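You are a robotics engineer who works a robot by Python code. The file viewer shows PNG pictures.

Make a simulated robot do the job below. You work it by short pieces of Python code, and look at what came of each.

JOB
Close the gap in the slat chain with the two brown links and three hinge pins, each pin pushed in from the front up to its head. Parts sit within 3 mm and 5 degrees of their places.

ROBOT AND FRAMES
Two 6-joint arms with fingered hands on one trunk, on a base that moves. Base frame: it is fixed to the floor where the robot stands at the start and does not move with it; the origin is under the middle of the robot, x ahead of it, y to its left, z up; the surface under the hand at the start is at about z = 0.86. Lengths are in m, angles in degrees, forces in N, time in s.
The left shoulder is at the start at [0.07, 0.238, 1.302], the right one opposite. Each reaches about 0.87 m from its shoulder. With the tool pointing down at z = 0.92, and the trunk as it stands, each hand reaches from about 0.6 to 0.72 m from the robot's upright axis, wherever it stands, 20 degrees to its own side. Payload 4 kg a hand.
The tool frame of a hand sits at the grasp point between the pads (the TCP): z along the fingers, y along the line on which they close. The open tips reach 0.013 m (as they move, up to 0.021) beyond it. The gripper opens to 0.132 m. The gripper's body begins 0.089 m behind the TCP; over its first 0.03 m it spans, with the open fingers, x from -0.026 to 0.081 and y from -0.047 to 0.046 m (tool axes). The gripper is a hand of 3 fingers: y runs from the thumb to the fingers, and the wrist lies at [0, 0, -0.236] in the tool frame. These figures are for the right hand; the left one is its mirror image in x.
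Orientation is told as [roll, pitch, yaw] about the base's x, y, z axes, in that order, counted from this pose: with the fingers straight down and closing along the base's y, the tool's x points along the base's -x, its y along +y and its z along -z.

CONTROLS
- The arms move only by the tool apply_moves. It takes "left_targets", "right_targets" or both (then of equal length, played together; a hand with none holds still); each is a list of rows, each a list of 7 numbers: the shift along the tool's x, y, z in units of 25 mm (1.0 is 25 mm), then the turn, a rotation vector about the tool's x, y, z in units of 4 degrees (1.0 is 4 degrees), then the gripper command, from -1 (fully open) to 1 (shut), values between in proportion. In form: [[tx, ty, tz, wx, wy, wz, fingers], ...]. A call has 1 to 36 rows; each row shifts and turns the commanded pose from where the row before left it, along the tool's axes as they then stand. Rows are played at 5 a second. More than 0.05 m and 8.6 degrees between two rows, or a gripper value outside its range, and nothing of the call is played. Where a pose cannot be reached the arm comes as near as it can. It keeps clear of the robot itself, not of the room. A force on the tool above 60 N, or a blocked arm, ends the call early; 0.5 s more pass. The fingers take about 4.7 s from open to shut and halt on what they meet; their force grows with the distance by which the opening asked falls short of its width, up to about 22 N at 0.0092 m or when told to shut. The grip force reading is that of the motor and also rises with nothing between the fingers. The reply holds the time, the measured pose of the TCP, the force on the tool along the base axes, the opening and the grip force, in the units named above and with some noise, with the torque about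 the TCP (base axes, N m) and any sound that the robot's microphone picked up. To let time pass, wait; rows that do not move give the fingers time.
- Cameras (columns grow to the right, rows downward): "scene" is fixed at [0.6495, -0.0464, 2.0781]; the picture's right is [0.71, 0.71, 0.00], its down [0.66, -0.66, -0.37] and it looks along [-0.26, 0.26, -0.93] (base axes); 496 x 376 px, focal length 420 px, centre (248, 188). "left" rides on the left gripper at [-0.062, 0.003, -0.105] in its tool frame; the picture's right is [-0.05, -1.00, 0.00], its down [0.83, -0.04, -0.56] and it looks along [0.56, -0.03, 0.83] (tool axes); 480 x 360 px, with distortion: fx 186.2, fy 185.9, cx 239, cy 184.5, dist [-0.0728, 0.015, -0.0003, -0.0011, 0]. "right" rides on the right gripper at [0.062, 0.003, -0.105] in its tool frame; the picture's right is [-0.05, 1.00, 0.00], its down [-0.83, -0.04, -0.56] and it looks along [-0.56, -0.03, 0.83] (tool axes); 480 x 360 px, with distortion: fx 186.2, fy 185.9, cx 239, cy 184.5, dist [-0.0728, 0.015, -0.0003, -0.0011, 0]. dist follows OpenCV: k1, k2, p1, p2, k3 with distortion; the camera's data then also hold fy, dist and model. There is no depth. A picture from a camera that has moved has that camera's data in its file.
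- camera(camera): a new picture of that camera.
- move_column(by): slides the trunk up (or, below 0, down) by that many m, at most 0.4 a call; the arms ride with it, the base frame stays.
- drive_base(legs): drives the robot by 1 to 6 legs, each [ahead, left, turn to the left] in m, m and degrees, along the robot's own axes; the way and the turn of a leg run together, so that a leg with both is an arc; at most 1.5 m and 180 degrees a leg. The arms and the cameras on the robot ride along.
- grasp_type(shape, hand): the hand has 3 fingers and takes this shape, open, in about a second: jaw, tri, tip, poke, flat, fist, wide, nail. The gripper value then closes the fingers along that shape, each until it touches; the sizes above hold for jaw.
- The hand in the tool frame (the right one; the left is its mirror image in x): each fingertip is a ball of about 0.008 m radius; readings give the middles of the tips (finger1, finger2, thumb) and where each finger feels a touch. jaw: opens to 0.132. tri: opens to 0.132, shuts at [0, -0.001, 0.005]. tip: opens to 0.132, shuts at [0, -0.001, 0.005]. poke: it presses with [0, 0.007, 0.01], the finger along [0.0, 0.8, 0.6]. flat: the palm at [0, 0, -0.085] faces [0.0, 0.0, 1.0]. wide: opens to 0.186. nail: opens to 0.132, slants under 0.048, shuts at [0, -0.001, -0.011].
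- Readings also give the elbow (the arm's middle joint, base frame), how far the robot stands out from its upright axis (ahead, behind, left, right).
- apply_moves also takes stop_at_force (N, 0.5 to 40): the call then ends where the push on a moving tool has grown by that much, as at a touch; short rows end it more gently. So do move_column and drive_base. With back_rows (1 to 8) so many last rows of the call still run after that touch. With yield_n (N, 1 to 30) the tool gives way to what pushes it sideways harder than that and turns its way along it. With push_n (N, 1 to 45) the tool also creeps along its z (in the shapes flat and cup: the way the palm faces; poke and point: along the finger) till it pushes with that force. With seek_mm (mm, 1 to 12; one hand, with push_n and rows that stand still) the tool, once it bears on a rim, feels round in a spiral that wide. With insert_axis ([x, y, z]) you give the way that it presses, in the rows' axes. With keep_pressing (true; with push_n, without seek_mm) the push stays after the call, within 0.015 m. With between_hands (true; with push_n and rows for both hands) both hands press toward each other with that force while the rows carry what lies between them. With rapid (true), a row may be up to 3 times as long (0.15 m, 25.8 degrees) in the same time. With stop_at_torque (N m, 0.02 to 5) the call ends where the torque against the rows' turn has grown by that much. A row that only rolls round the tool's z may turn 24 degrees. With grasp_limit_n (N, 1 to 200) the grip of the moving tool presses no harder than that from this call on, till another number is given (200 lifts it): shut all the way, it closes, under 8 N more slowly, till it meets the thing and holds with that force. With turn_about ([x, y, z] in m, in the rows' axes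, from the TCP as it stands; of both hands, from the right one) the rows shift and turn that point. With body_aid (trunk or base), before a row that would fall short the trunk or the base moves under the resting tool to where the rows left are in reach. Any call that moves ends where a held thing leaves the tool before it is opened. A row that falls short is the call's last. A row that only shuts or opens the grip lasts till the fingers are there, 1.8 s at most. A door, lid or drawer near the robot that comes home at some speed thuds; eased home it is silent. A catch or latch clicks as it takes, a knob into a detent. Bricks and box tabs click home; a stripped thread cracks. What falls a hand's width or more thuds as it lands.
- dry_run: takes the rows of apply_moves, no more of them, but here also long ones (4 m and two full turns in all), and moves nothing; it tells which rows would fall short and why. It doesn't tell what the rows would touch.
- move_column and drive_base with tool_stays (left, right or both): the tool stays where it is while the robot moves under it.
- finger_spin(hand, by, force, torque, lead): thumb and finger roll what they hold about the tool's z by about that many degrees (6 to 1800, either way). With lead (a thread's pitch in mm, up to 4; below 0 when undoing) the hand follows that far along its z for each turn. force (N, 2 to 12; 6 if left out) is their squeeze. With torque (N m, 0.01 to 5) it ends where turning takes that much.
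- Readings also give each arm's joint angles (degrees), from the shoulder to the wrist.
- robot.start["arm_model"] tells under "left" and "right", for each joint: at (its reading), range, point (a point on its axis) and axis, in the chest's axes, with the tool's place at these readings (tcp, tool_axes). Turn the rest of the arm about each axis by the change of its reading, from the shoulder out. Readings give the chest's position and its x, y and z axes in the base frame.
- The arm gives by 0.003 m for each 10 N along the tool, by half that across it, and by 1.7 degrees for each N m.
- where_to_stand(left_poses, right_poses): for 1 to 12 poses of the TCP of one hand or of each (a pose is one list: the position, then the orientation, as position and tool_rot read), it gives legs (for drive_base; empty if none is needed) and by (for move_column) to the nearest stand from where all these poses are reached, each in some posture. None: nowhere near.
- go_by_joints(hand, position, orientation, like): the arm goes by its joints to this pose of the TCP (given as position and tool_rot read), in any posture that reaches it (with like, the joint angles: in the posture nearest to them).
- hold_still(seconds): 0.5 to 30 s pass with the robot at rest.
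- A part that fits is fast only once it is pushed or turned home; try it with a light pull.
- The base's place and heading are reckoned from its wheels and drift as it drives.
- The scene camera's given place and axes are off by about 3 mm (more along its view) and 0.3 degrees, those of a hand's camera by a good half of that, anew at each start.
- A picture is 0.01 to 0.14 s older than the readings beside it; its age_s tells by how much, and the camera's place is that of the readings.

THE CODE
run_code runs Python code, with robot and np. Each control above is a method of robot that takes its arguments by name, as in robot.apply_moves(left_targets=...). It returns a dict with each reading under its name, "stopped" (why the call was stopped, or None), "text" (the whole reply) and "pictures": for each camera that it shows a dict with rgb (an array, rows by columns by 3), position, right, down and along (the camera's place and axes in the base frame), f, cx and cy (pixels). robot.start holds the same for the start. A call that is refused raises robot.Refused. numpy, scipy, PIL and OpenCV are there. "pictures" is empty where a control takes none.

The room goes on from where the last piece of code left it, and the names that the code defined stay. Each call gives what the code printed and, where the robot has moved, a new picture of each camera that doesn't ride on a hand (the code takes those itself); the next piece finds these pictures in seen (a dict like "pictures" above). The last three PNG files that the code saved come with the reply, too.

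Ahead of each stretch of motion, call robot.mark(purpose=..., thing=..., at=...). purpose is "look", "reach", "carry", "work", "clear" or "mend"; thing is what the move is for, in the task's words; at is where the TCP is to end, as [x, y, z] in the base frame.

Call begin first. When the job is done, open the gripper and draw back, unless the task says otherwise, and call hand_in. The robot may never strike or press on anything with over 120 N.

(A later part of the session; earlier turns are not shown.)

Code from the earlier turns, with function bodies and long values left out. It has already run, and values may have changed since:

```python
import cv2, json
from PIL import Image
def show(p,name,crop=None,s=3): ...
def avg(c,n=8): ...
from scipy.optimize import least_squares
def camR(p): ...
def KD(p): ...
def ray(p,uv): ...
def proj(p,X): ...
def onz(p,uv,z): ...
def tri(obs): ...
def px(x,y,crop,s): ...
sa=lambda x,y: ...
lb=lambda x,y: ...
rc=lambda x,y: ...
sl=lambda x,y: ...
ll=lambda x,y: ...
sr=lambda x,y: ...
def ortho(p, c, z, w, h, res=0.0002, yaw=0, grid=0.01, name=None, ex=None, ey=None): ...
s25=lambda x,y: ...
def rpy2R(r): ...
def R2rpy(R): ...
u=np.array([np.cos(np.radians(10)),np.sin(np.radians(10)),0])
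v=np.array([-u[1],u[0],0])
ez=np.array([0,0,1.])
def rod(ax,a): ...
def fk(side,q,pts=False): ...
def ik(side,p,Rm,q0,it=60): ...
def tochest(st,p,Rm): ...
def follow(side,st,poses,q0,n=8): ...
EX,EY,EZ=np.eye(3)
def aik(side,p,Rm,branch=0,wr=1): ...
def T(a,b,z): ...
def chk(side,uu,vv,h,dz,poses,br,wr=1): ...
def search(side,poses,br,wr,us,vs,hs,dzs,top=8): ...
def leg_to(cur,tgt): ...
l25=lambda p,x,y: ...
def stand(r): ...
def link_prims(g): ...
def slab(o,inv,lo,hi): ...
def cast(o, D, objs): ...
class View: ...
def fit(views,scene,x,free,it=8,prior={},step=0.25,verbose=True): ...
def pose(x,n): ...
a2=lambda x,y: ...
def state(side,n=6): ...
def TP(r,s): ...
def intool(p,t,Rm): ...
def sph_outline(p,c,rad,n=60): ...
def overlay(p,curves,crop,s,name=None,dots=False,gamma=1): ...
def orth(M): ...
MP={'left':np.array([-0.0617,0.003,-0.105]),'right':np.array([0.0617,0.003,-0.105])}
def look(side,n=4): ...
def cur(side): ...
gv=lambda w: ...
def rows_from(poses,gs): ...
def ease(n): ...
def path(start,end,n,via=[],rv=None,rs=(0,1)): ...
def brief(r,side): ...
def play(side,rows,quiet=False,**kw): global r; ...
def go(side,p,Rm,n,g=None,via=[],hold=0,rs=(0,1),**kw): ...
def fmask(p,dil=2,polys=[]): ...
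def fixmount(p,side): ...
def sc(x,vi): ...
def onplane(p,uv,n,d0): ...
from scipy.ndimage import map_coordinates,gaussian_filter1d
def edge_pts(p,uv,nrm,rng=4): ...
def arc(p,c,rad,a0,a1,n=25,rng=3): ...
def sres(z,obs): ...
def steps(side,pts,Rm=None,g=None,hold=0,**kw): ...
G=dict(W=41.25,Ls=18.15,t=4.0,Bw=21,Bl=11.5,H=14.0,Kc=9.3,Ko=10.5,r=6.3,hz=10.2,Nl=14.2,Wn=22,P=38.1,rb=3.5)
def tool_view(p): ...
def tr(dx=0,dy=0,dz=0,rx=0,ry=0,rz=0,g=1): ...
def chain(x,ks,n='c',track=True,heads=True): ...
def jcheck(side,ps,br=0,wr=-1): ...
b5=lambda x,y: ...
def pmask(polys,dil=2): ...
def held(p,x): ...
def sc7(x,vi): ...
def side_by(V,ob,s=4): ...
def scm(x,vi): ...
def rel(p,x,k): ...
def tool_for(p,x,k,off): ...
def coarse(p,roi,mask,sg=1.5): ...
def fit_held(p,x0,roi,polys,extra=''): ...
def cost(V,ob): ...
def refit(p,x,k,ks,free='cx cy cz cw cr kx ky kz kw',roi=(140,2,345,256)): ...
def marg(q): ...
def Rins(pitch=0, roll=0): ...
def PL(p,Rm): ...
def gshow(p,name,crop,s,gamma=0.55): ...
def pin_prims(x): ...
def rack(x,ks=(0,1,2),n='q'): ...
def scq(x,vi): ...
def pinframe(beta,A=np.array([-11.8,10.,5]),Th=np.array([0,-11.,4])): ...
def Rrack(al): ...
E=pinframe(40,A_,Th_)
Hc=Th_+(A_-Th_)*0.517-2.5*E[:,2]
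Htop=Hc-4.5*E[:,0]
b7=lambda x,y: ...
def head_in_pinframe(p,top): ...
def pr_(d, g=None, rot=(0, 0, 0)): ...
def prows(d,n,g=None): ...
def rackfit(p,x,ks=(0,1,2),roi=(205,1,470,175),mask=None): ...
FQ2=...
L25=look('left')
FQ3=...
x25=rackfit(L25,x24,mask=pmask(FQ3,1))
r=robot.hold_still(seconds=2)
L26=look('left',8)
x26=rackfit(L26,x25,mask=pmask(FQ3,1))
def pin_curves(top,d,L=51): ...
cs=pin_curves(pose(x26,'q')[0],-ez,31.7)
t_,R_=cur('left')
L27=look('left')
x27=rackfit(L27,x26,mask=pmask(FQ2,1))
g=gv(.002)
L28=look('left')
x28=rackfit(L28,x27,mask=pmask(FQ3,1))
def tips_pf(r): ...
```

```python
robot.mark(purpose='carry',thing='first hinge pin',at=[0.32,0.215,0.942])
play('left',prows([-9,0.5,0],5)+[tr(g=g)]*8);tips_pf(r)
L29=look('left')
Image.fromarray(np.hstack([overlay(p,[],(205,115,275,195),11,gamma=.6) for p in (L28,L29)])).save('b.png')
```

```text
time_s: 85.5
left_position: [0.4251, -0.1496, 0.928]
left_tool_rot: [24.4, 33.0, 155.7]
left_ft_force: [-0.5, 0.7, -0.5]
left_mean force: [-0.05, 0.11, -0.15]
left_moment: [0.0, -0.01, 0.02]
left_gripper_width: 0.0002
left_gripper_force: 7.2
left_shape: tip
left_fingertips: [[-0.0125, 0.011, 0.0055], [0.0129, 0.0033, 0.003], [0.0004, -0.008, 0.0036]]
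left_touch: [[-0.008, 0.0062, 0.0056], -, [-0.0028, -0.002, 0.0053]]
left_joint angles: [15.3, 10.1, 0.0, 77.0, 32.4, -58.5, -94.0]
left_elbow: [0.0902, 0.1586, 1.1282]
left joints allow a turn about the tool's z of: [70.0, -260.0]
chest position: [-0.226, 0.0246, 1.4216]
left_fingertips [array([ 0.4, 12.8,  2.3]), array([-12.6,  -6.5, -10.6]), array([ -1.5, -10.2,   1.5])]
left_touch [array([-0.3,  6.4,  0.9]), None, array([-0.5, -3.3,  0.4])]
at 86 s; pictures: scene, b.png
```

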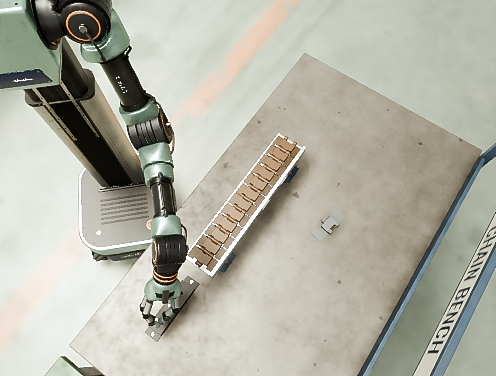

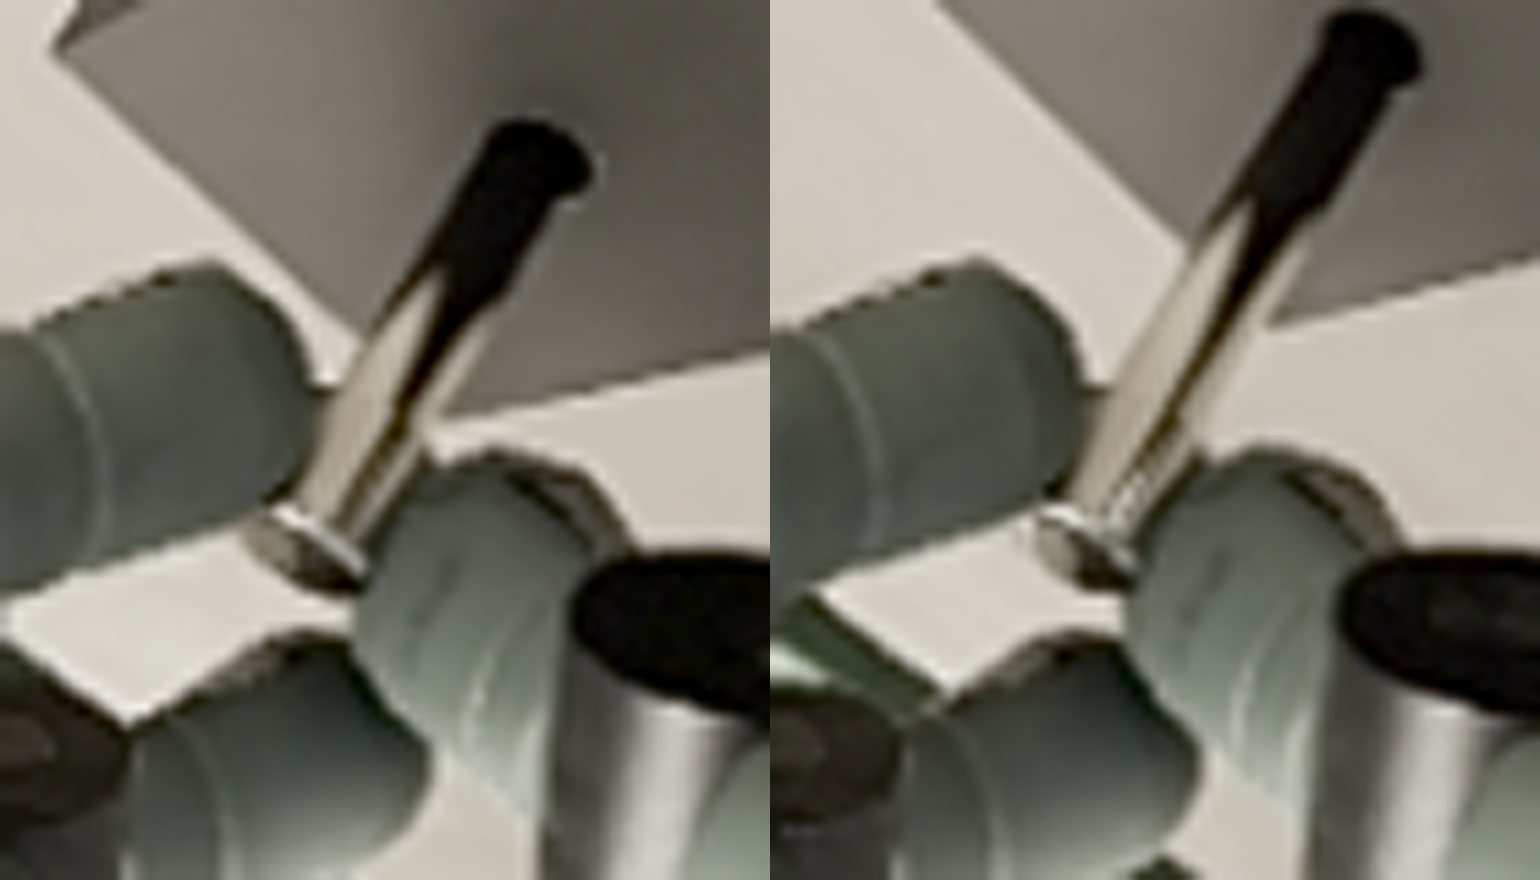

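```python
def shift(p,q,box):
    x0,y0,x1,y1=box;a=cv2.GaussianBlur(p['rgb'].mean(2),(0,0),.7);b=cv2.GaussianBlur(q['rgb'].mean(2),(0,0),.7)
    yy,xx=np.mgrid[y0:y1,x0:x1]
    f=lambda z:(map_coordinates(b,[yy+z[1],xx+z[0]],order=1)*z[2]+z[3]-a[y0:y1,x0:x1]).ravel()
    return least_squares(f,[0.05,0.05,1,0],loss='soft_l1',f_scale=5,diff_step=None).x[:2].round(2)
BX=dict(A=(212,146,230,160),Th=(243,162,262,180),head=(227,159,238,170))
print({k:shift(L28,L29,b) for k,b in BX.items()})
r=robot.hold_still(seconds=4);brief(r,'left');tips_pf(r)
L30=look('left');print({k:shift(L29,L30,b) for k,b in BX.items()})
Image.fromarray(np.hstack([overlay(p,[],(205,115,275,195),11,gamma=.6) for p in (L29,L30)])).save('b.png')
```

```text
{'A': array([0.17, 0.07]), 'Th': array([-0.17, -0.22]), 'head': array([ 0.71, -0.24])}
time_s: 89.5
left_position: [0.4252, -0.1496, 0.928]
left_tool_rot: [24.4, 33.0, 155.7]
left_ft_force: [0.6, 0.6, -0.6]
left_mean force: [0.02, 0.05, -0.27]
left_moment: [0.0, -0.03, 0.03]
left_gripper_width: 0.0001
left_gripper_force: 6.8
left_shape: tip
left_fingertips: [[-0.0125, 0.011, 0.0055], [0.0129, 0.0033, 0.003], [-0.0002, -0.009, 0.0034]]
left_touch: [[-0.0086, 0.0056, 0.0049], -, [-0.0032, -0.0031, 0.0051]]
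left_joint angles: [15.3, 10.1, 0.0, 77.0, 32.4, -58.5, -94.0]
left_elbow: [0.0902, 0.1586, 1.1282]
chest position: [-0.226, 0.0246, 1.4216]
left_fingertips [array([ 0.4, 12.8,  2.3]), array([-12.6,  -6.5, -10.6]), array([ -1. , -10.7,   2.4])]
left_touch [array([-0.3,  6.2,  2. ]), None, array([-0.1, -4.1,  1.2])]
{'A': array([ 0.39, -0.88]), 'Th': array([ 0.14, -0.19]), 'head': array([ 0.16, -0.1 ])}
at 90 s; pictures: scene, b.png
```

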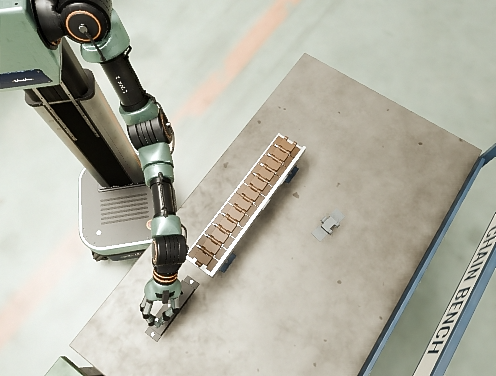

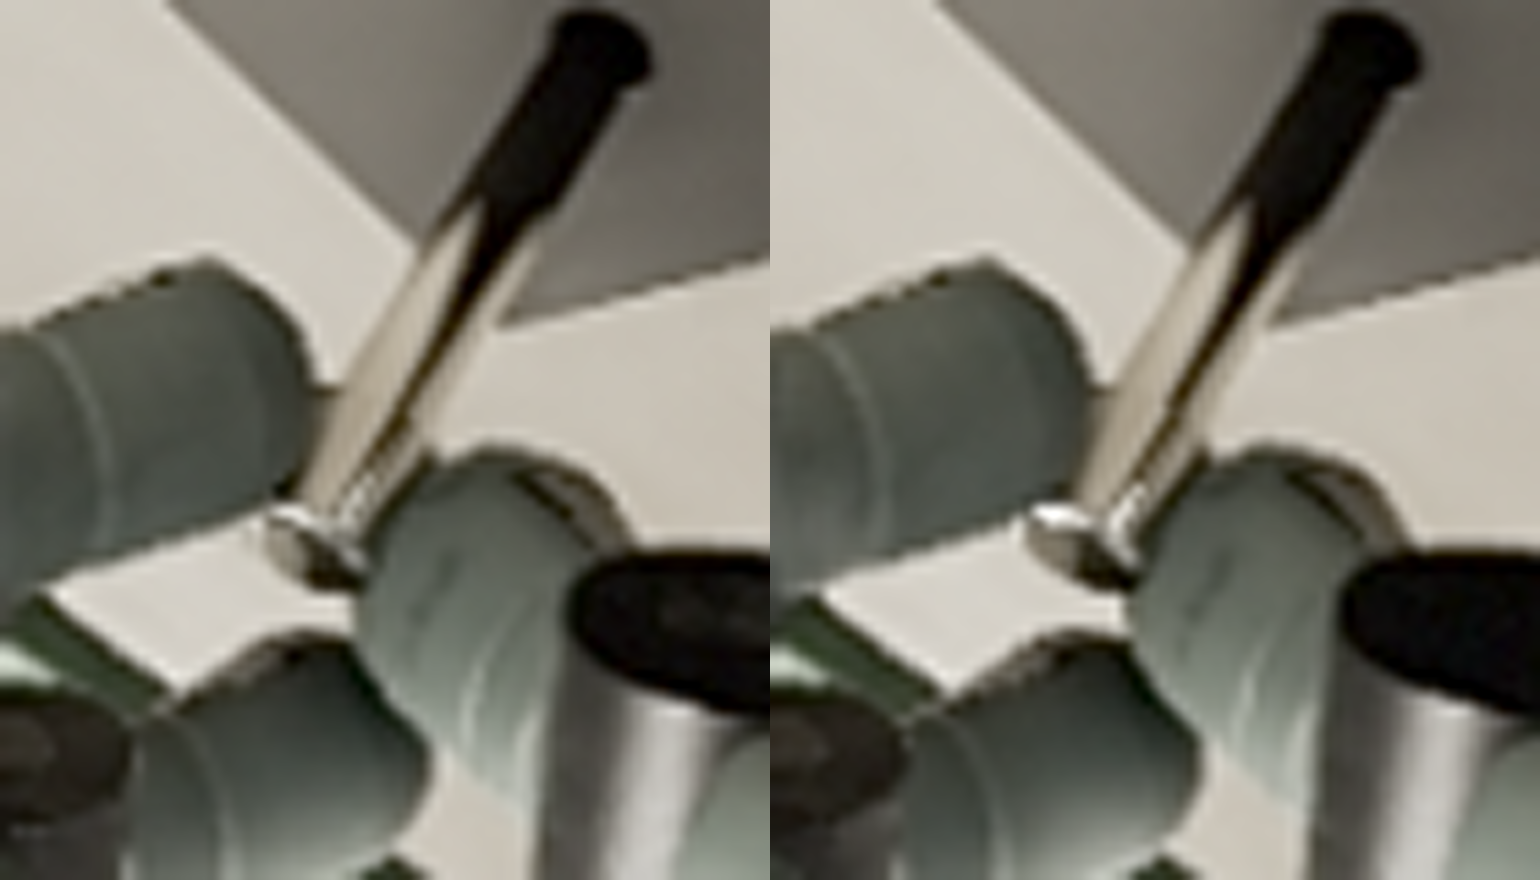

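```python
play('left',prows([-20,0.6,0],5));tips_pf(r)
L31=look('left');print({k:shift(L30,L31,b) for k,b in BX.items()})
overlay(L31,[],(205,85,300,195),9,'b.png',gamma=.6)
xc=dict(G,cx=356.2,cy=251.6,cz=929.5,cw=9.6,cr=0,cp=0)
def hole(x,k): 
    pc,Rc=pose(x,'c');return pc+Rc@np.array([-21.1,k*38.1,10])/1000,Rc
hp,Rc=hole(xc,-1);Rg=Rc@E.T;tg=hp+Rc@[-0.0665,0,0.006]-Rg@(Hc+E@[0,1,2])/1000
def carry_path(tg,Rg,n=22):
    st=cur('left');ps=path(st,(tg,Rg),n,[st[0]-0.03*u+[0,0,0.045],tg-0.10*v-0.015*u+[0,0,0.04]])
    return ps
ps=carry_path(tg,Rg)
def pcheck(ps):
  for p,Rm in ps:
    tip=p+Rm@(Hc+47*E[:,0])/1000;cam=p+Rm@MP['left'];q=aik('left',*tochest(stand(r),p,Rm),0,-1)
    print('tcp',np.round([p@u,p@v,p[2]],3),'tip',np.round([tip@u,tip@v,tip[2]],3),'cam',np.round([cam@u,cam@v,cam[2]],3),None if q is None else np.round(q))
pcheck(ps)
rows=rows_from(ps,[g]*22);print(robot.dry_run(left_targets=rows)['text'],np.linalg.norm(np.array(rows)[:,3:6],axis=1).max()*4)
```

```text
time_s: 90.8
left_position: [0.4237, -0.1495, 0.949]
left_tool_rot: [24.4, 33.0, 155.7]
left_ft_force: [-0.3, -0.5, 0.3]
left_moment: [0.06, 0.02, 0.03]
left_gripper_width: 0.0001
left_gripper_force: 7.1
left_shape: tip
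left_fingertips: [[-0.0125, 0.011, 0.0055], [0.0129, 0.0033, 0.003], [-0.0002, -0.009, 0.0034]]
left_touch: [[-0.0075, 0.0057, 0.0052], -, [-0.0033, -0.003, 0.0055]]
left_joint angles: [15.1, 10.6, 0.0, 81.0, 31.7, -61.7, -91.7]
left_elbow: [0.0914, 0.1645, 1.1246]
left joints allow a turn about the tool's z of: [80.0, -260.0]
chest position: [-0.226, 0.0246, 1.4216]
left_fingertips [array([ 0.4, 12.8,  2.3]), array([-12.6,  -6.5, -10.6]), array([ -1. , -10.7,   2.4])]
left_touch [array([-0.7,  5.7,  1. ]), None, array([ 0.2, -3.9,  1. ])]
{'A': array([0.  , 0.07]), 'Th': array([-0.05,  0.21]), 'head': array([-0.17, -0.11])}
tcp [ 0.391 -0.222  0.95 ] tip [ 0.388 -0.224  0.896] cam [ 0.328 -0.129  0.998] [ 15.  11.   0.  81.  32. -62. -92.]
tcp [ 0.39  -0.222  0.951] tip [ 0.388 -0.223  0.897] cam [ 0.327 -0.129  0.999] [ 15.  10.   0.  81.  31. -62. -92.]
tcp [ 0.389 -0.221  0.953] tip [ 0.387 -0.222  0.899] cam [ 0.327 -0.128  1.002] [ 15.  10.   0.  82.  30. -64. -93.]
tcp [ 0.386 -0.22   0.956] tip [ 0.386 -0.218  0.902] cam [ 0.327 -0.126  1.008] [ 16.  10.   0.  83.  28. -67. -95.]
tcp [ 0.382 -0.215  0.961] tip [ 0.384 -0.211  0.907] cam [ 0.326 -0.122  1.015] [ 16.   9.   0.  85.  25. -70. -98.]
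tcp [ 0.376 -0.207  0.966] tip [ 0.382 -0.199  0.913] cam [ 0.324 -0.114  1.024] [  15.    8.    0.   88.   21.  -74. -102.]
tcp [ 0.368 -0.193  0.97 ] tip [ 0.378 -0.181  0.919] cam [ 0.321 -0.101  1.034] [  14.    7.    0.   91.   17.  -79. -107.]
tcp [ 0.36  -0.175  0.974] tip [ 0.375 -0.159  0.925] cam [ 0.317 -0.084  1.043] [  13.    7.    0.   95.   13.  -83. -113.]
tcp [ 0.352 -0.154  0.977] tip [ 0.371 -0.136  0.93 ] cam [ 0.312 -0.066  1.051] [  10.    6.    0.  100.    8.  -87. -119.]
tcp [ 0.344 -0.13   0.979] tip [ 0.368 -0.11   0.935] cam [ 0.307 -0.045  1.058] [   7.    6.    0.  104.    4.  -90. -125.]
tcp [ 0.336 -0.104  0.979] tip [ 0.364 -0.082  0.939] cam [ 0.301 -0.023  1.063] [   4.    6.    0.  109.    0.  -92. -132.]
tcp [ 0.328 -0.076  0.979] tip [ 0.361 -0.054  0.942] cam [0.295 0.    1.068] [  -0.    6.    0.  113.   -4.  -92. -138.]
tcp [ 0.321 -0.047  0.978] tip [ 0.358 -0.025  0.945] cam [0.288 0.024 1.071] [  -5.    6.    0.  117.   -7.  -92. -145.]
tcp [ 0.315 -0.018  0.976] tip [0.355 0.004 0.948] cam [0.282 0.048 1.073] [ -10.    7.    0.  121.  -11.  -90. -151.]
tcp [0.309 0.011 0.973] tip [0.353 0.032 0.949] cam [0.276 0.071 1.074] [ -16.    8.    0.  124.  -14.  -87. -156.]
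tcp [0.304 0.04  0.969] tip [0.351 0.058 0.95 ] cam [0.27  0.094 1.073] [ -22.   10.    0.  126.  -17.  -83. -160.]
tcp [0.301 0.067 0.965] tip [0.35  0.083 0.95 ] cam [0.264 0.116 1.071] [ -27.   12.    0.  128.  -20.  -78. -163.]
tcp [0.299 0.093 0.96 ] tip [0.35  0.106 0.949] cam [0.259 0.135 1.067] [ -33.   14.    0.  128.  -24.  -73. -164.]
tcp [0.298 0.113 0.955] tip [0.35  0.122 0.948] cam [0.256 0.151 1.063] [ -37.   16.    0.  127.  -27.  -68. -165.]
tcp [0.298 0.127 0.951] tip [0.351 0.134 0.946] cam [0.254 0.161 1.059] [ -40.   18.    0.  126.  -31.  -65. -165.]
tcp [0.299 0.137 0.948] tip [0.353 0.141 0.945] cam [0.253 0.168 1.056] [ -42.   18.    0.  125.  -33.  -62. -165.]
tcp [0.3   0.142 0.946] tip [0.353 0.146 0.944] cam [0.252 0.172 1.054] [ -43.   19.    0.  125.  -35.  -61. -165.]
tcp [0.3   0.144 0.945] tip [0.354 0.147 0.944] cam [0.252 0.173 1.053] [ -43.   19.    0.  124.  -36.  -60. -165.]
every row is in reach
left fingertips at the last pose, as now bent (base frame): [[0.273, 0.21, 0.943], [0.265, 0.19, 0.931], [0.277, 0.187, 0.943]] 7.906130448838977
at 91 s; pictures: scene, b.png
```

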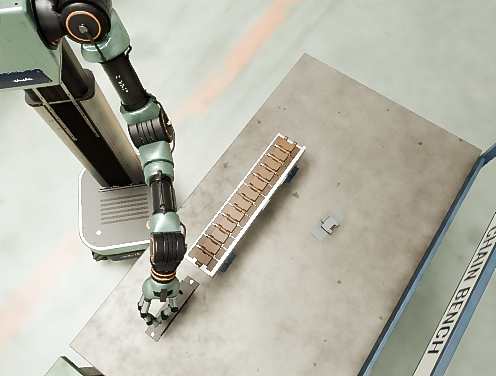

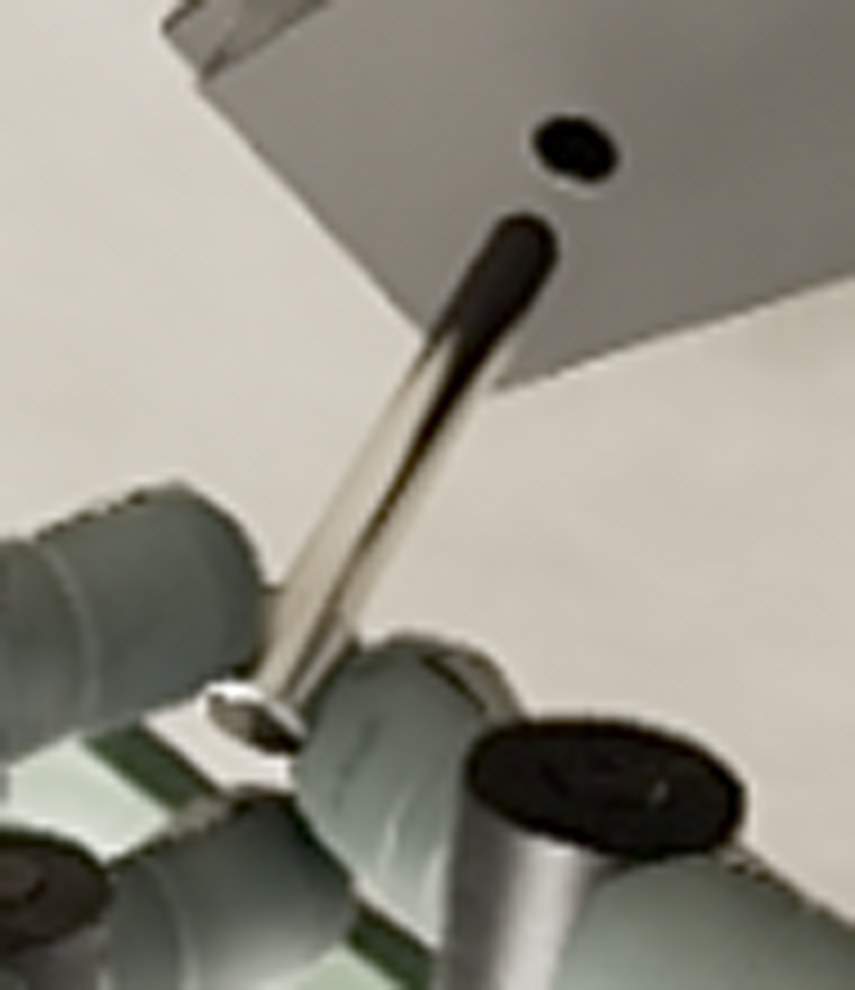

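```python
x31=rackfit(L31,x28,ks=(1,2),roi=(205,1,470,140),mask=pmask(FQ3+[[(236,150),(260,106),(270,112),(246,155)]],1))
print('hole in pin frame',head_in_pinframe(L31,pose(x31,'q')[0]-[0,0,0.0317]))
def pfview(p):
    # camera in the pin frame, origin at nominal head top
    return intool(tool_view(p),Htop/1000,E)
c9=lambda x,y:px(x,y,(205,85),9)
q=pfview(L31)
for h in [1,2,3]: print(h,'tipball',onplane(q,c9(522,246),EZ,h/1000)*1000,'headtop',onplane(q,c9(263,718),EZ,h/1000)*1000,'hole',onplane(q,c9(575,149),EZ,h/1000)*1000)
tg=hp+Rc@[-0.076,0,0.004]-Rg@(Hc+E@[0,1,2])/1000
def carry_path(tg,Rg,n=22):
    st=cur('left');return path(st,(tg,Rg),n,[st[0]-0.04*u+[0,0,0.085],tg-0.10*v-0.03*u+[0,0,0.035]])
ps=carry_path(tg,Rg);pcheck(ps[::2])
rows=rows_from(ps,[g]*22);d=robot.dry_run(left_targets=rows);print(d['text'])
```

```text
it 1 rms 7.48 last 0.02 qx=421.70(0.01) qy=-150.01(0.01) qz=917.24(0.02) qw=9.32(0.01)
head in pin frame [ 30.0921 -17.5921  44.7139]
hole in pin frame [61.8654 -2.0309  2.5452]
1 tipball [50.9971 -2.2063  1.    ] headtop [0.722  0.7843 1.    ] hole [63.5722 -2.9212  1.    ]
2 tipball [50.0511 -1.9661  2.    ] headtop [0.2417 0.9967 2.    ] hole [62.5096 -2.6744  2.    ]
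3 tipball [49.1051 -1.726   3.    ] headtop [-0.2385  1.2092  3.    ] hole [61.4471 -2.4277  3.    ]
tcp [ 0.391 -0.222  0.95 ] tip [ 0.388 -0.224  0.896] cam [ 0.328 -0.129  0.998] [ 15.  11.   0.  81.  32. -62. -92.]
tcp [ 0.388 -0.221  0.956] tip [ 0.387 -0.222  0.902] cam [ 0.327 -0.128  1.005] [ 15.  10.   0.  83.  30. -64. -93.]
tcp [ 0.379 -0.215  0.97 ] tip [ 0.381 -0.211  0.916] cam [ 0.323 -0.122  1.024] [ 16.   9.   0.  87.  24. -72. -97.]
tcp [ 0.362 -0.193  0.985] tip [ 0.372 -0.181  0.934] cam [ 0.315 -0.1    1.049] [  14.    7.    0.   94.   16.  -82. -106.]
tcp [ 0.342 -0.154  0.993] tip [ 0.361 -0.136  0.946] cam [ 0.302 -0.066  1.067] [  10.    5.    0.  103.    7.  -90. -119.]
tcp [ 0.323 -0.104  0.993] tip [ 0.351 -0.082  0.953] cam [ 0.288 -0.023  1.077] [   3.    4.    0.  112.   -1.  -95. -132.]
tcp [ 0.306 -0.047  0.988] tip [ 0.343 -0.025  0.955] cam [0.273 0.024 1.081] [  -6.    3.    0.  121.  -10.  -94. -146.]
tcp [0.293 0.011 0.978] tip [0.337 0.032 0.954] cam [0.26  0.071 1.078] [ -18.    4.    0.  127.  -17.  -87. -158.]
tcp [0.285 0.067 0.965] tip [0.335 0.083 0.95 ] cam [0.249 0.116 1.071] [ -29.    8.    0.  129.  -23.  -77. -164.]
tcp [0.285 0.113 0.953] tip [0.338 0.123 0.946] cam [0.243 0.151 1.061] [ -39.   13.    0.  128.  -30.  -67. -166.]
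tcp [0.288 0.137 0.945] tip [0.342 0.142 0.943] cam [0.242 0.168 1.054] [ -43.   16.    0.  126.  -35.  -61. -166.]
tcp [0.29  0.144 0.943] tip [0.344 0.147 0.942] cam [0.243 0.173 1.051] [ -44.   17.    0.  125.  -37.  -59. -165.]
every row is in reach
left fingertips at the last pose, as now bent (base frame): [[0.264, 0.209, 0.941], [0.256, 0.189, 0.929], [0.268, 0.186, 0.941]]
at 91 s; pictures: scene, a.png
```

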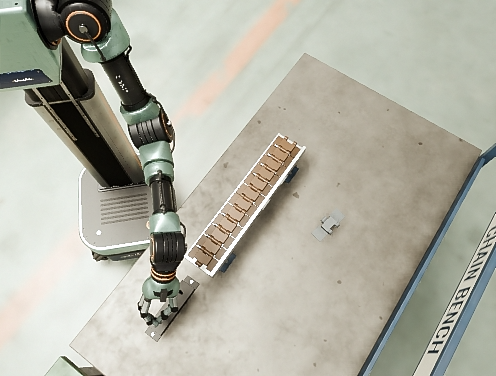

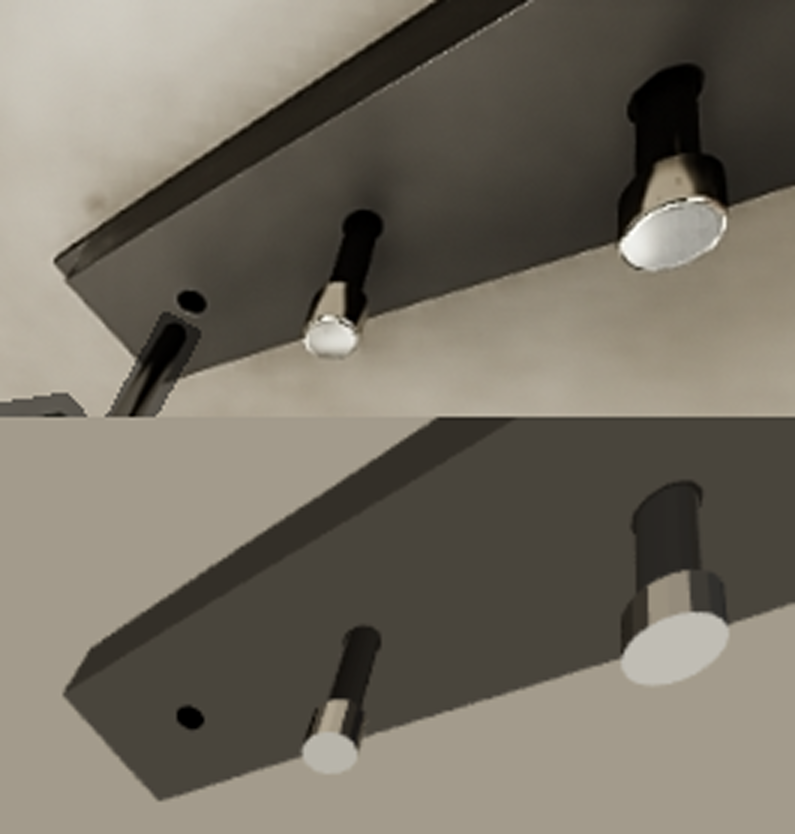

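```python
def pin_frame_in_tool(top,ball):
    d=(np.array(ball)-top);d/=np.linalg.norm(d);e2=np.cross(EZ,d);e2/=np.linalg.norm(e2)
    return (Htop+E@np.array(top))/1000,E@np.array([d,e2,np.cross(d,e2)]).T
PLEN=52.4
def tool_for_pin(x,k,pt,pR,s,lat=0,h=0,pitch=0,roll=0):
    # s: pin tip past the knuckle face (mm)
    hp,Rc=hole(x,k);Rp=Rc@rod(EY,np.radians(pitch))@rod(EX,np.radians(roll));Rg=Rp@pR.T
    return hp+Rc@np.array([s,lat,h])/1000-Rp[:,0]*PLEN/1000-Rg@pt,Rg
pt,pR=pin_frame_in_tool(np.array([0.4,0.95,1.7]),[49.6,-1.85,2.5])
tg,Rg=tool_for_pin(xc,-1,pt,pR,-27,0,4)
rows=rows_from(carry_path(tg,Rg),[g]*22);d=robot.dry_run(left_targets=rows);print(d['text'])
if 'every row' in d['text']:
    play('left',rows);tips_pf(r)
    L32=look('left');print({k:shift(L31,L32,b) for k,b in BX.items()})
    show(L32,'a.png',s=2.5);overlay(L32,[],(200,50,320,195),7,'b.png',gamma=.7)
```

```text
every row is in reach
left fingertips at the last pose, as now bent (base frame): [[0.264, 0.209, 0.942], [0.257, 0.188, 0.93], [0.269, 0.187, 0.941]]
time_s: 95.5
left_position: [0.2608, 0.1931, 0.9403]
left_tool_rot: [-28.5, -42.3, 54.9]
left_ft_force: [-1.0, 0.9, -0.4]
left_moment: [0.01, 0.01, 0.02]
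left_gripper_width: 0.0001
left_gripper_force: 6.6
left_shape: tip
left_fingertips: [[-0.0125, 0.011, 0.0055], [0.0129, 0.0033, 0.003], [-0.0002, -0.009, 0.0034]]
left_touch: [[-0.0084, 0.0067, 0.0049], -, [-0.0029, -0.0028, 0.005]]
left_joint angles: [-42.1, 14.4, 0.0, 124.2, -37.6, -61.7, -165.9]
left_elbow: [-0.1386, 0.3538, 1.1691]
left joints allow a turn about the tool's z of: [0.0, -330.0]
chest position: [-0.2283, 0.0278, 1.4208]
left_fingertips [array([ 0.4, 12.8,  2.3]), array([-12.6,  -6.5, -10.6]), array([ -1. , -10.7,   2.4])]
left_touch [array([-0.8,  7. ,  1.4]), None, array([-0.4, -4. ,  1. ])]
{'A': array([-0.57, 14.43]), 'Th': array([-1.23, 12.78]), 'head': array([-0.9 ,  0.35])}
at 96 s; pictures: scene, a.png, b.png
```

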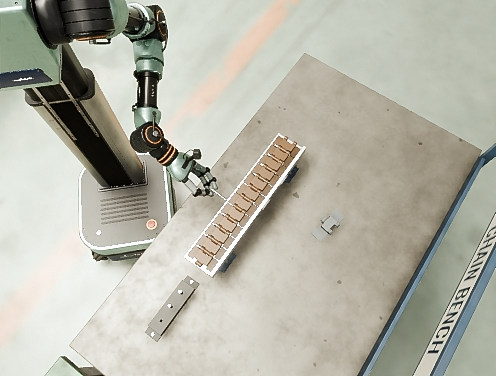

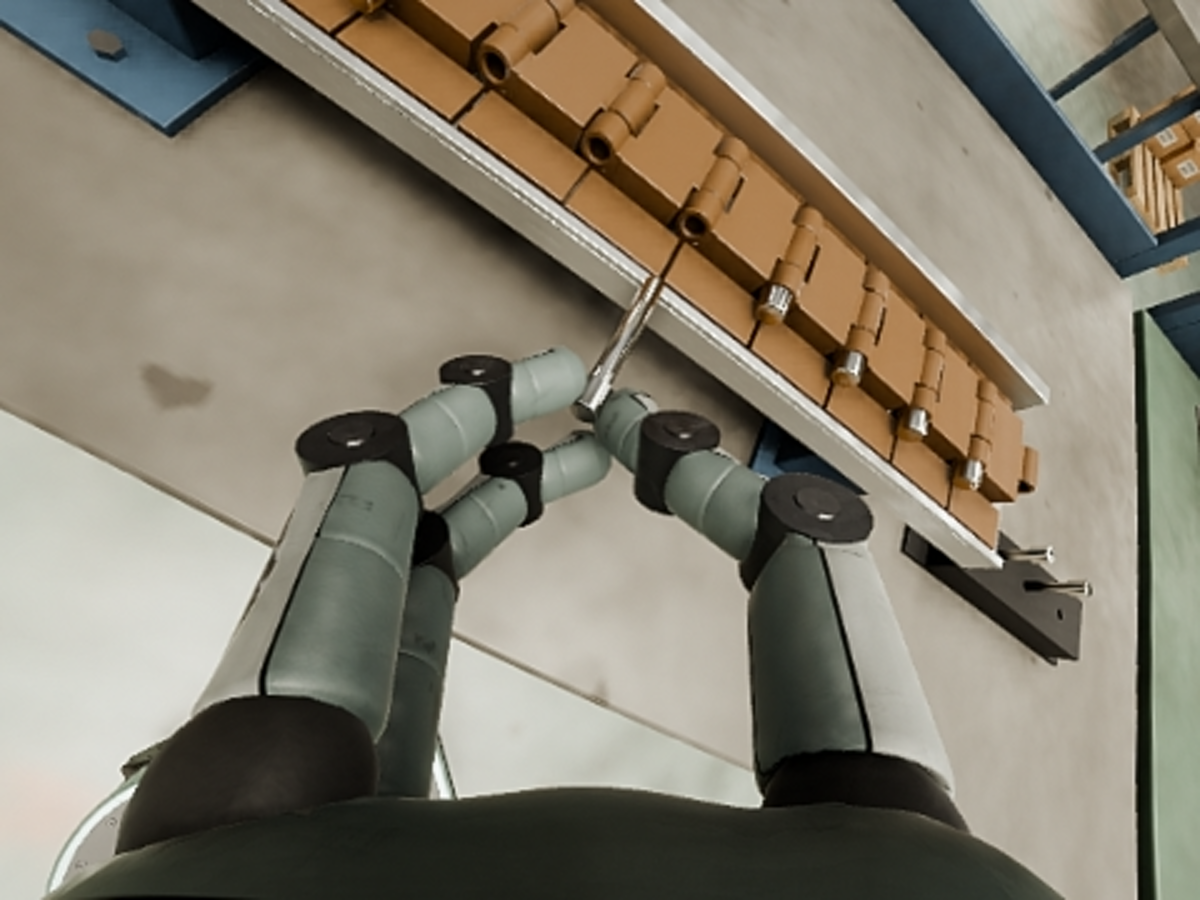

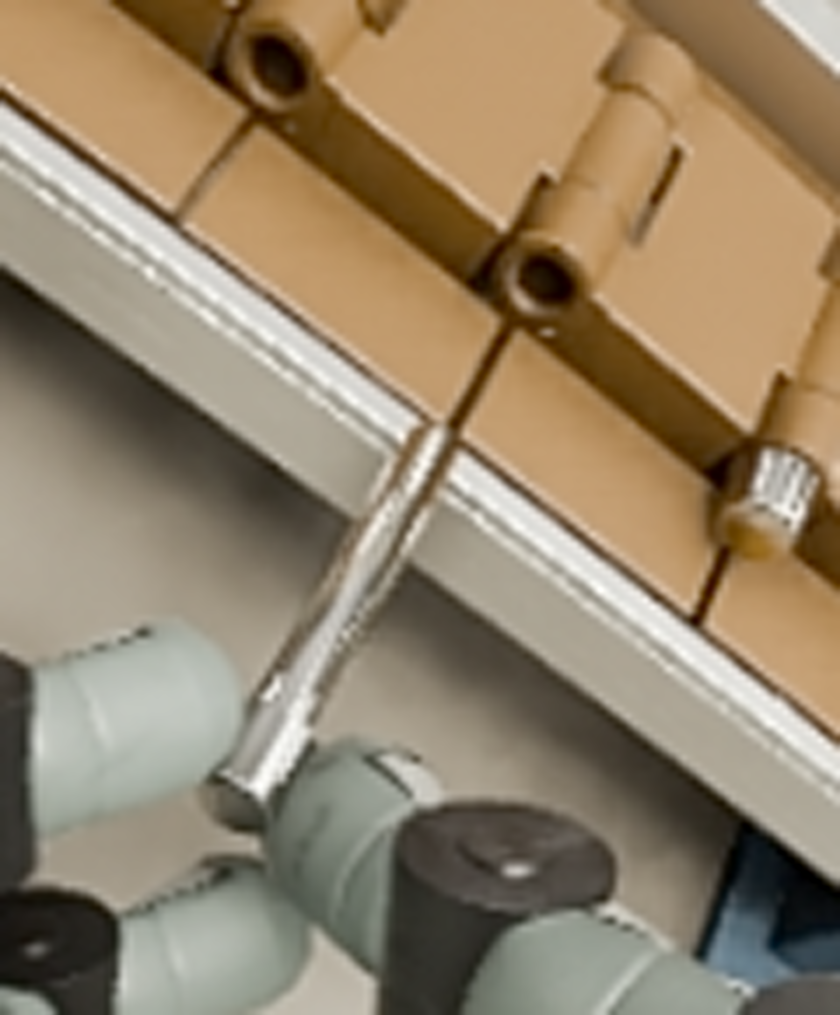

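```python
KI=[-5.5,-4.5,-3.5,-2.5,-1.5,-.5,.5,1.5,2.5]
MI=pmask(FQ3+[[(232,155),(258,106),(268,112),(244,160)]],2)
def chainfit(p,x,roi=(90,1,420,230),show_=True,mask=None,first=False):
    mask=MI if mask is None else mask
    s=lambda x,vi:chain(x,KI)
    pc,Rc=pose(x,'c');o=[pc+Rc@np.array(a)/1000 for a in [(-50,b,-12) for b in np.linspace(-220,130,20)]+[(56,b,17) for b in np.linspace(130,-220,20)]]
    o=[a for a in o if (a-p['position'])@p['along']/np.linalg.norm(a-p['position'])>0.4]
    mask=mask&~pmask([proj(p,o)],4)
    x=fit([coarse(p,roi,mask)],s,x,'cx cy cz'.split()+['cw']*first,it=12 if first else 5,step=.7,verbose=False)
    V=View(p,roi,mask,ss=5,hp=3)
    x=fit([V],s,x,'cx cy cz cw cr cp'.split(),it=10,prior=dict(cp=0.02))
    if show_: Image.fromarray(V.pic(s(x,0),3)).save('a.png')
    return x
x32=chainfit(L32,xc,first=True)
def pinover(p,top,ball,crop,s,gamma=.7):
    q=pfview(p);top=np.array(top)/1000;ball=np.array(ball)/1000;d=(ball-top)/np.linalg.norm(ball-top)
    return overlay(q,pin_curves(top,d,40)[:2]+[sph_outline(q,ball,0.003175,24)],crop,s,dots=True,gamma=gamma)
Image.fromarray(np.vstack([np.hstack([pinover(p,[0.4,0.95,1.7],[49.6,-1.85,2.5],c,22) for p in (L31,L32)]) for c in [(248,102,276,126),(222,150,250,174)]])).save('b.png')
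```

```text
it 9 rms 9.49 last 0.03 cx=352.25(0.01) cy=247.88(0.01) cz=930.15(0.01) cw=10.07(0.01) cr=0.04(0.01) cp=-0.04(0.01)
at 96 s; pictures: a.png, b.png
```

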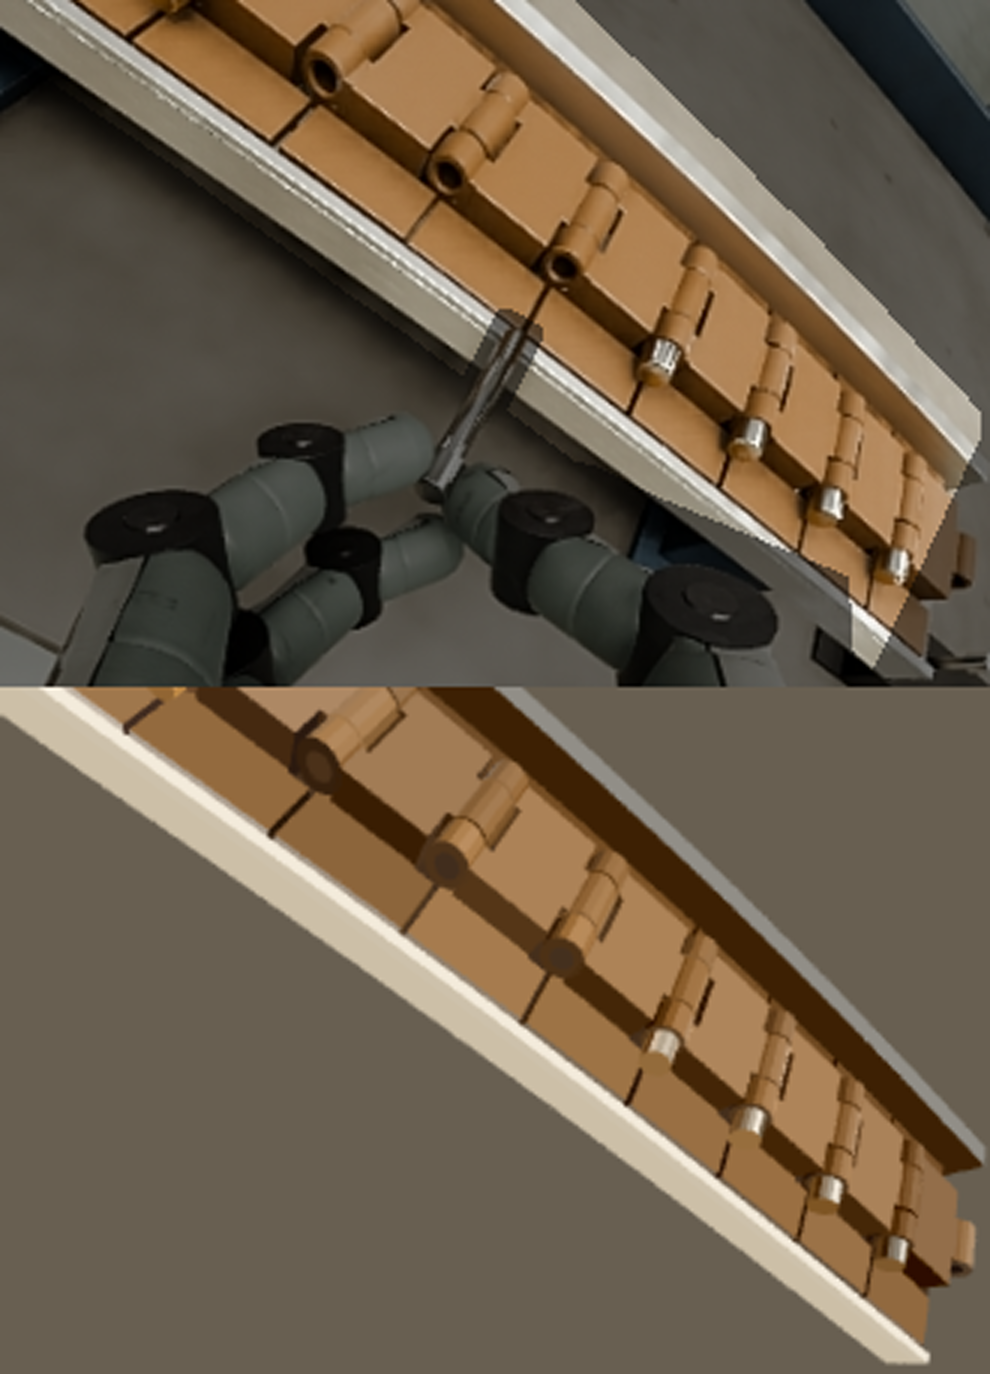

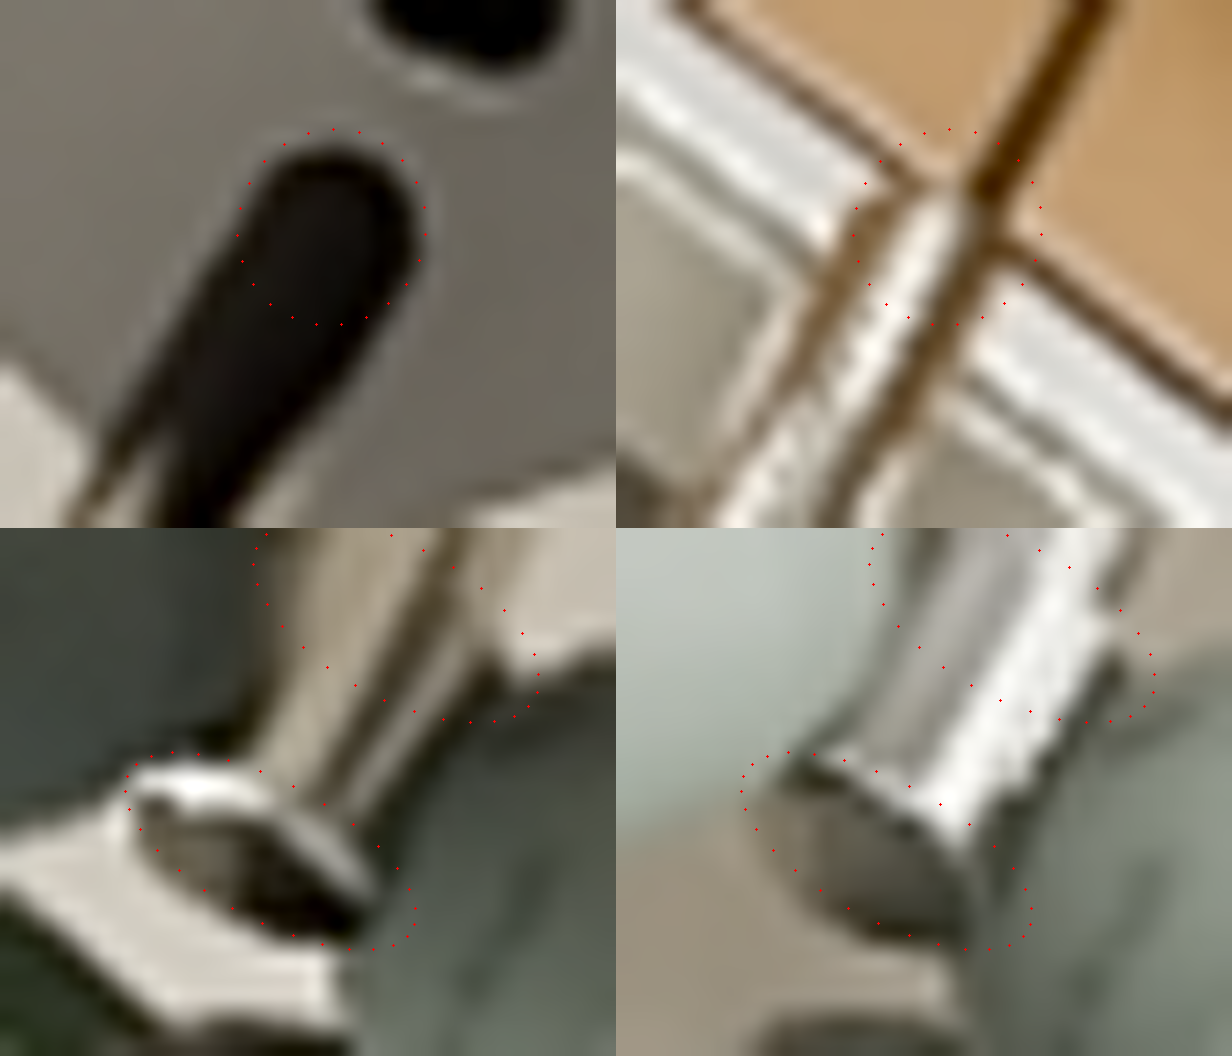

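```python
def darkcentre(p,uv,rad=5):
    im=cv2.GaussianBlur(p['rgb'][...,0].astype(np.float32),(0,0),1.6);x0,y0=np.round(uv).astype(int)
    w=im[y0-rad:y0+rad+1,x0-rad:x0+rad+1];j,i=np.unravel_index(w.argmin(),w.shape);X=x0-rad+i;Y=y0-rad+j
    f=lambda a,b,c:0.5*(a-c)/(a-2*b+c)
    return np.array([X+f(*im[Y,X-1:X+2]),Y+f(*im[Y-1:Y+2,X])])
uvs=[darkcentre(L32,proj(L32,hole(x32,k)[0])[0],3) for k in (-1,0,1)];print(uvs,[proj(L32,hole(x32,k)[0]) for k in (-1,0,1)])
def f(z):
    x=dict(x32,cx=z[0],cy=z[1],cz=z[2],cw=9.7,cr=0);return np.concatenate([proj(L32,hole(x,k)[0]+u*0.0007)[0]-a for k,a in zip((-1,0,1),uvs)])
s_=least_squares(f,[x32['cx'],x32['cy'],x32['cz']]);print(s_.x,s_.fun)
x32b=chainfit(L32,dict(x32,cx=s_.x[0],cy=s_.x[1],cz=s_.x[2],cw=9.7,cr=0,cp=0),first=True)
```

```text
[array([278.3115,  89.5664]), array([239.1132,  58.1017]), array([197.1266,  24.2256])] [array([[276.7077,  91.0374]]), array([[238.4793,  60.3341]]), array([[195.8906,  27.2338]])]
[351.9098 247.6894 932.1514] [-0.1815 -0.1425  0.5333 -0.0006 -0.342   0.1296]
it 3 rms 9.72 last 0.02 cx=352.00(0.01) cy=247.74(0.01) cz=930.29(0.01) cw=9.98(0.01) cr=0.05(0.01) cp=-0.12(0.01)
at 96 s; pictures: a.png
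```

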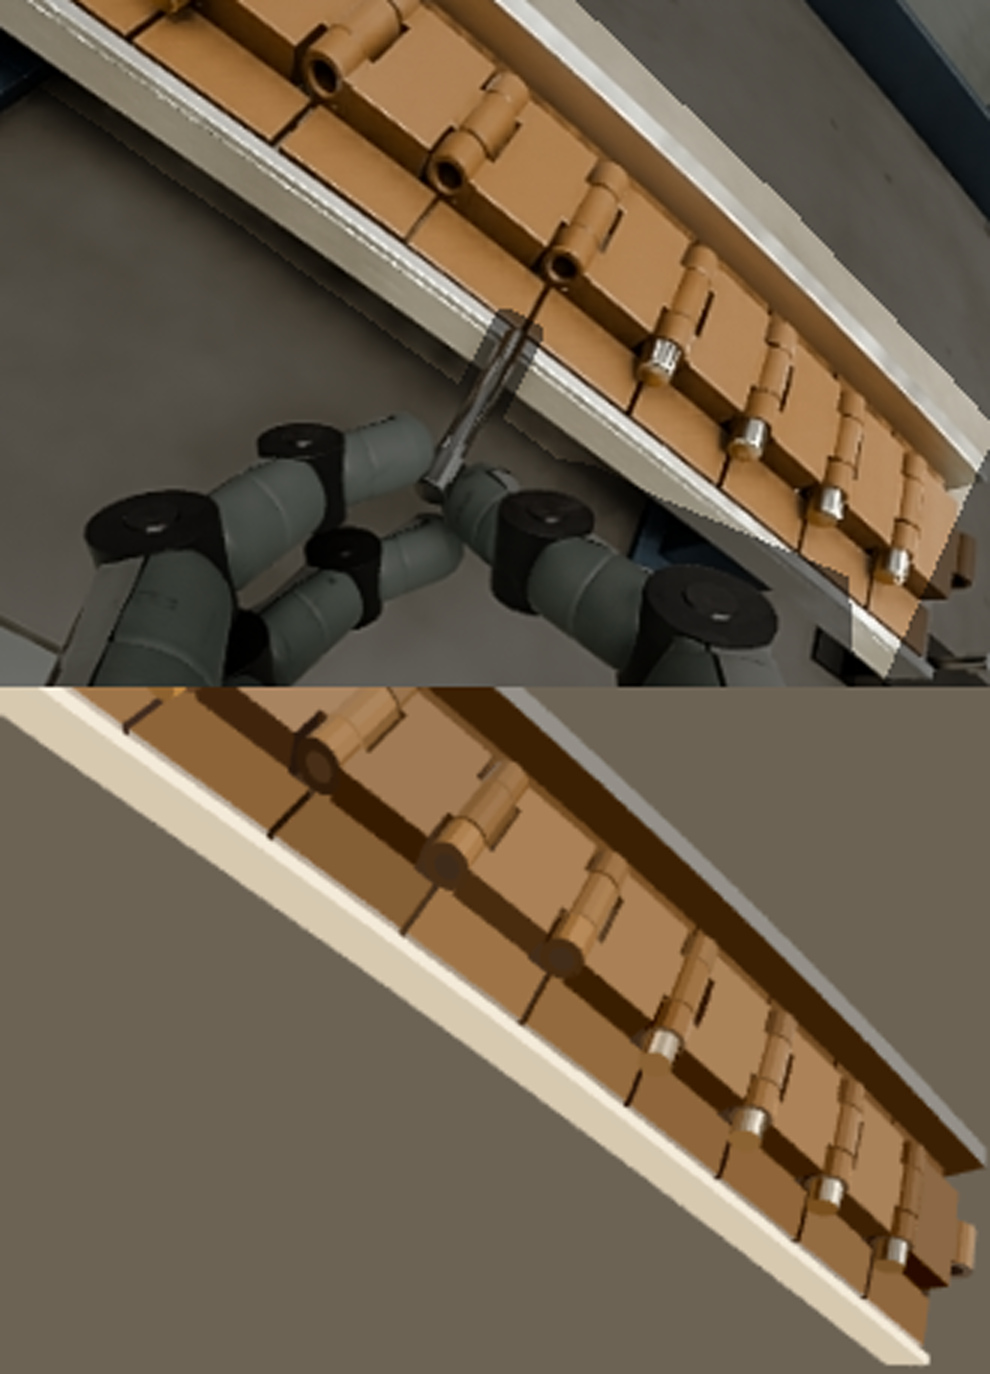

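```python
def chain_curves(x,ks):
    pc,Rc=pose(x,'c');C=[];th=np.linspace(0,2*np.pi,28);L=lambda a,b,n=12:np.linspace(a,b,n)
    for k in ks:
        b=k*38.1
        for a,rr_ in [(-21.1,6.35),(-19.9,3.65)]: C.append(np.c_[th*0+a,b+rr_*np.cos(th),x['hz']+rr_*np.sin(th)])
        for a in (-10,10,21.1): C.append(np.c_[th[2:12]*0+a,b+6.35*np.cos(th[2:12]),x['hz']+6.35*np.sin(th[2:12])])
        C+=[L((-41.3,b,3.9),(-22,b,3.9)),L((-41.3,b+1,3.9),(-41.3,b+37,3.9),18),L((-21.1,b+7.5,3.9),(-21.1,b+33,3.9)),L((-21.1,b+7.5,x['H']),(-21.1,b+33,x['H'])),L((-46.2,b,3),(-46.2,b+36,3),16),L((-46.2,b,-12),(-46.2,b+36,-12),16),L((42.1,b,16),(42.1,b+36,16),16),L((52,b,16),(52,b+36,16),16)]
    return [pc+c@Rc.T/1000 for c in C]
overlay(L32,chain_curves(x32b,(-3,-2,-1,0,1)),(175,5,345,150),8,'a.png',dots=True,gamma=.7);
```

```text
at 96 s; pictures: a.png
```

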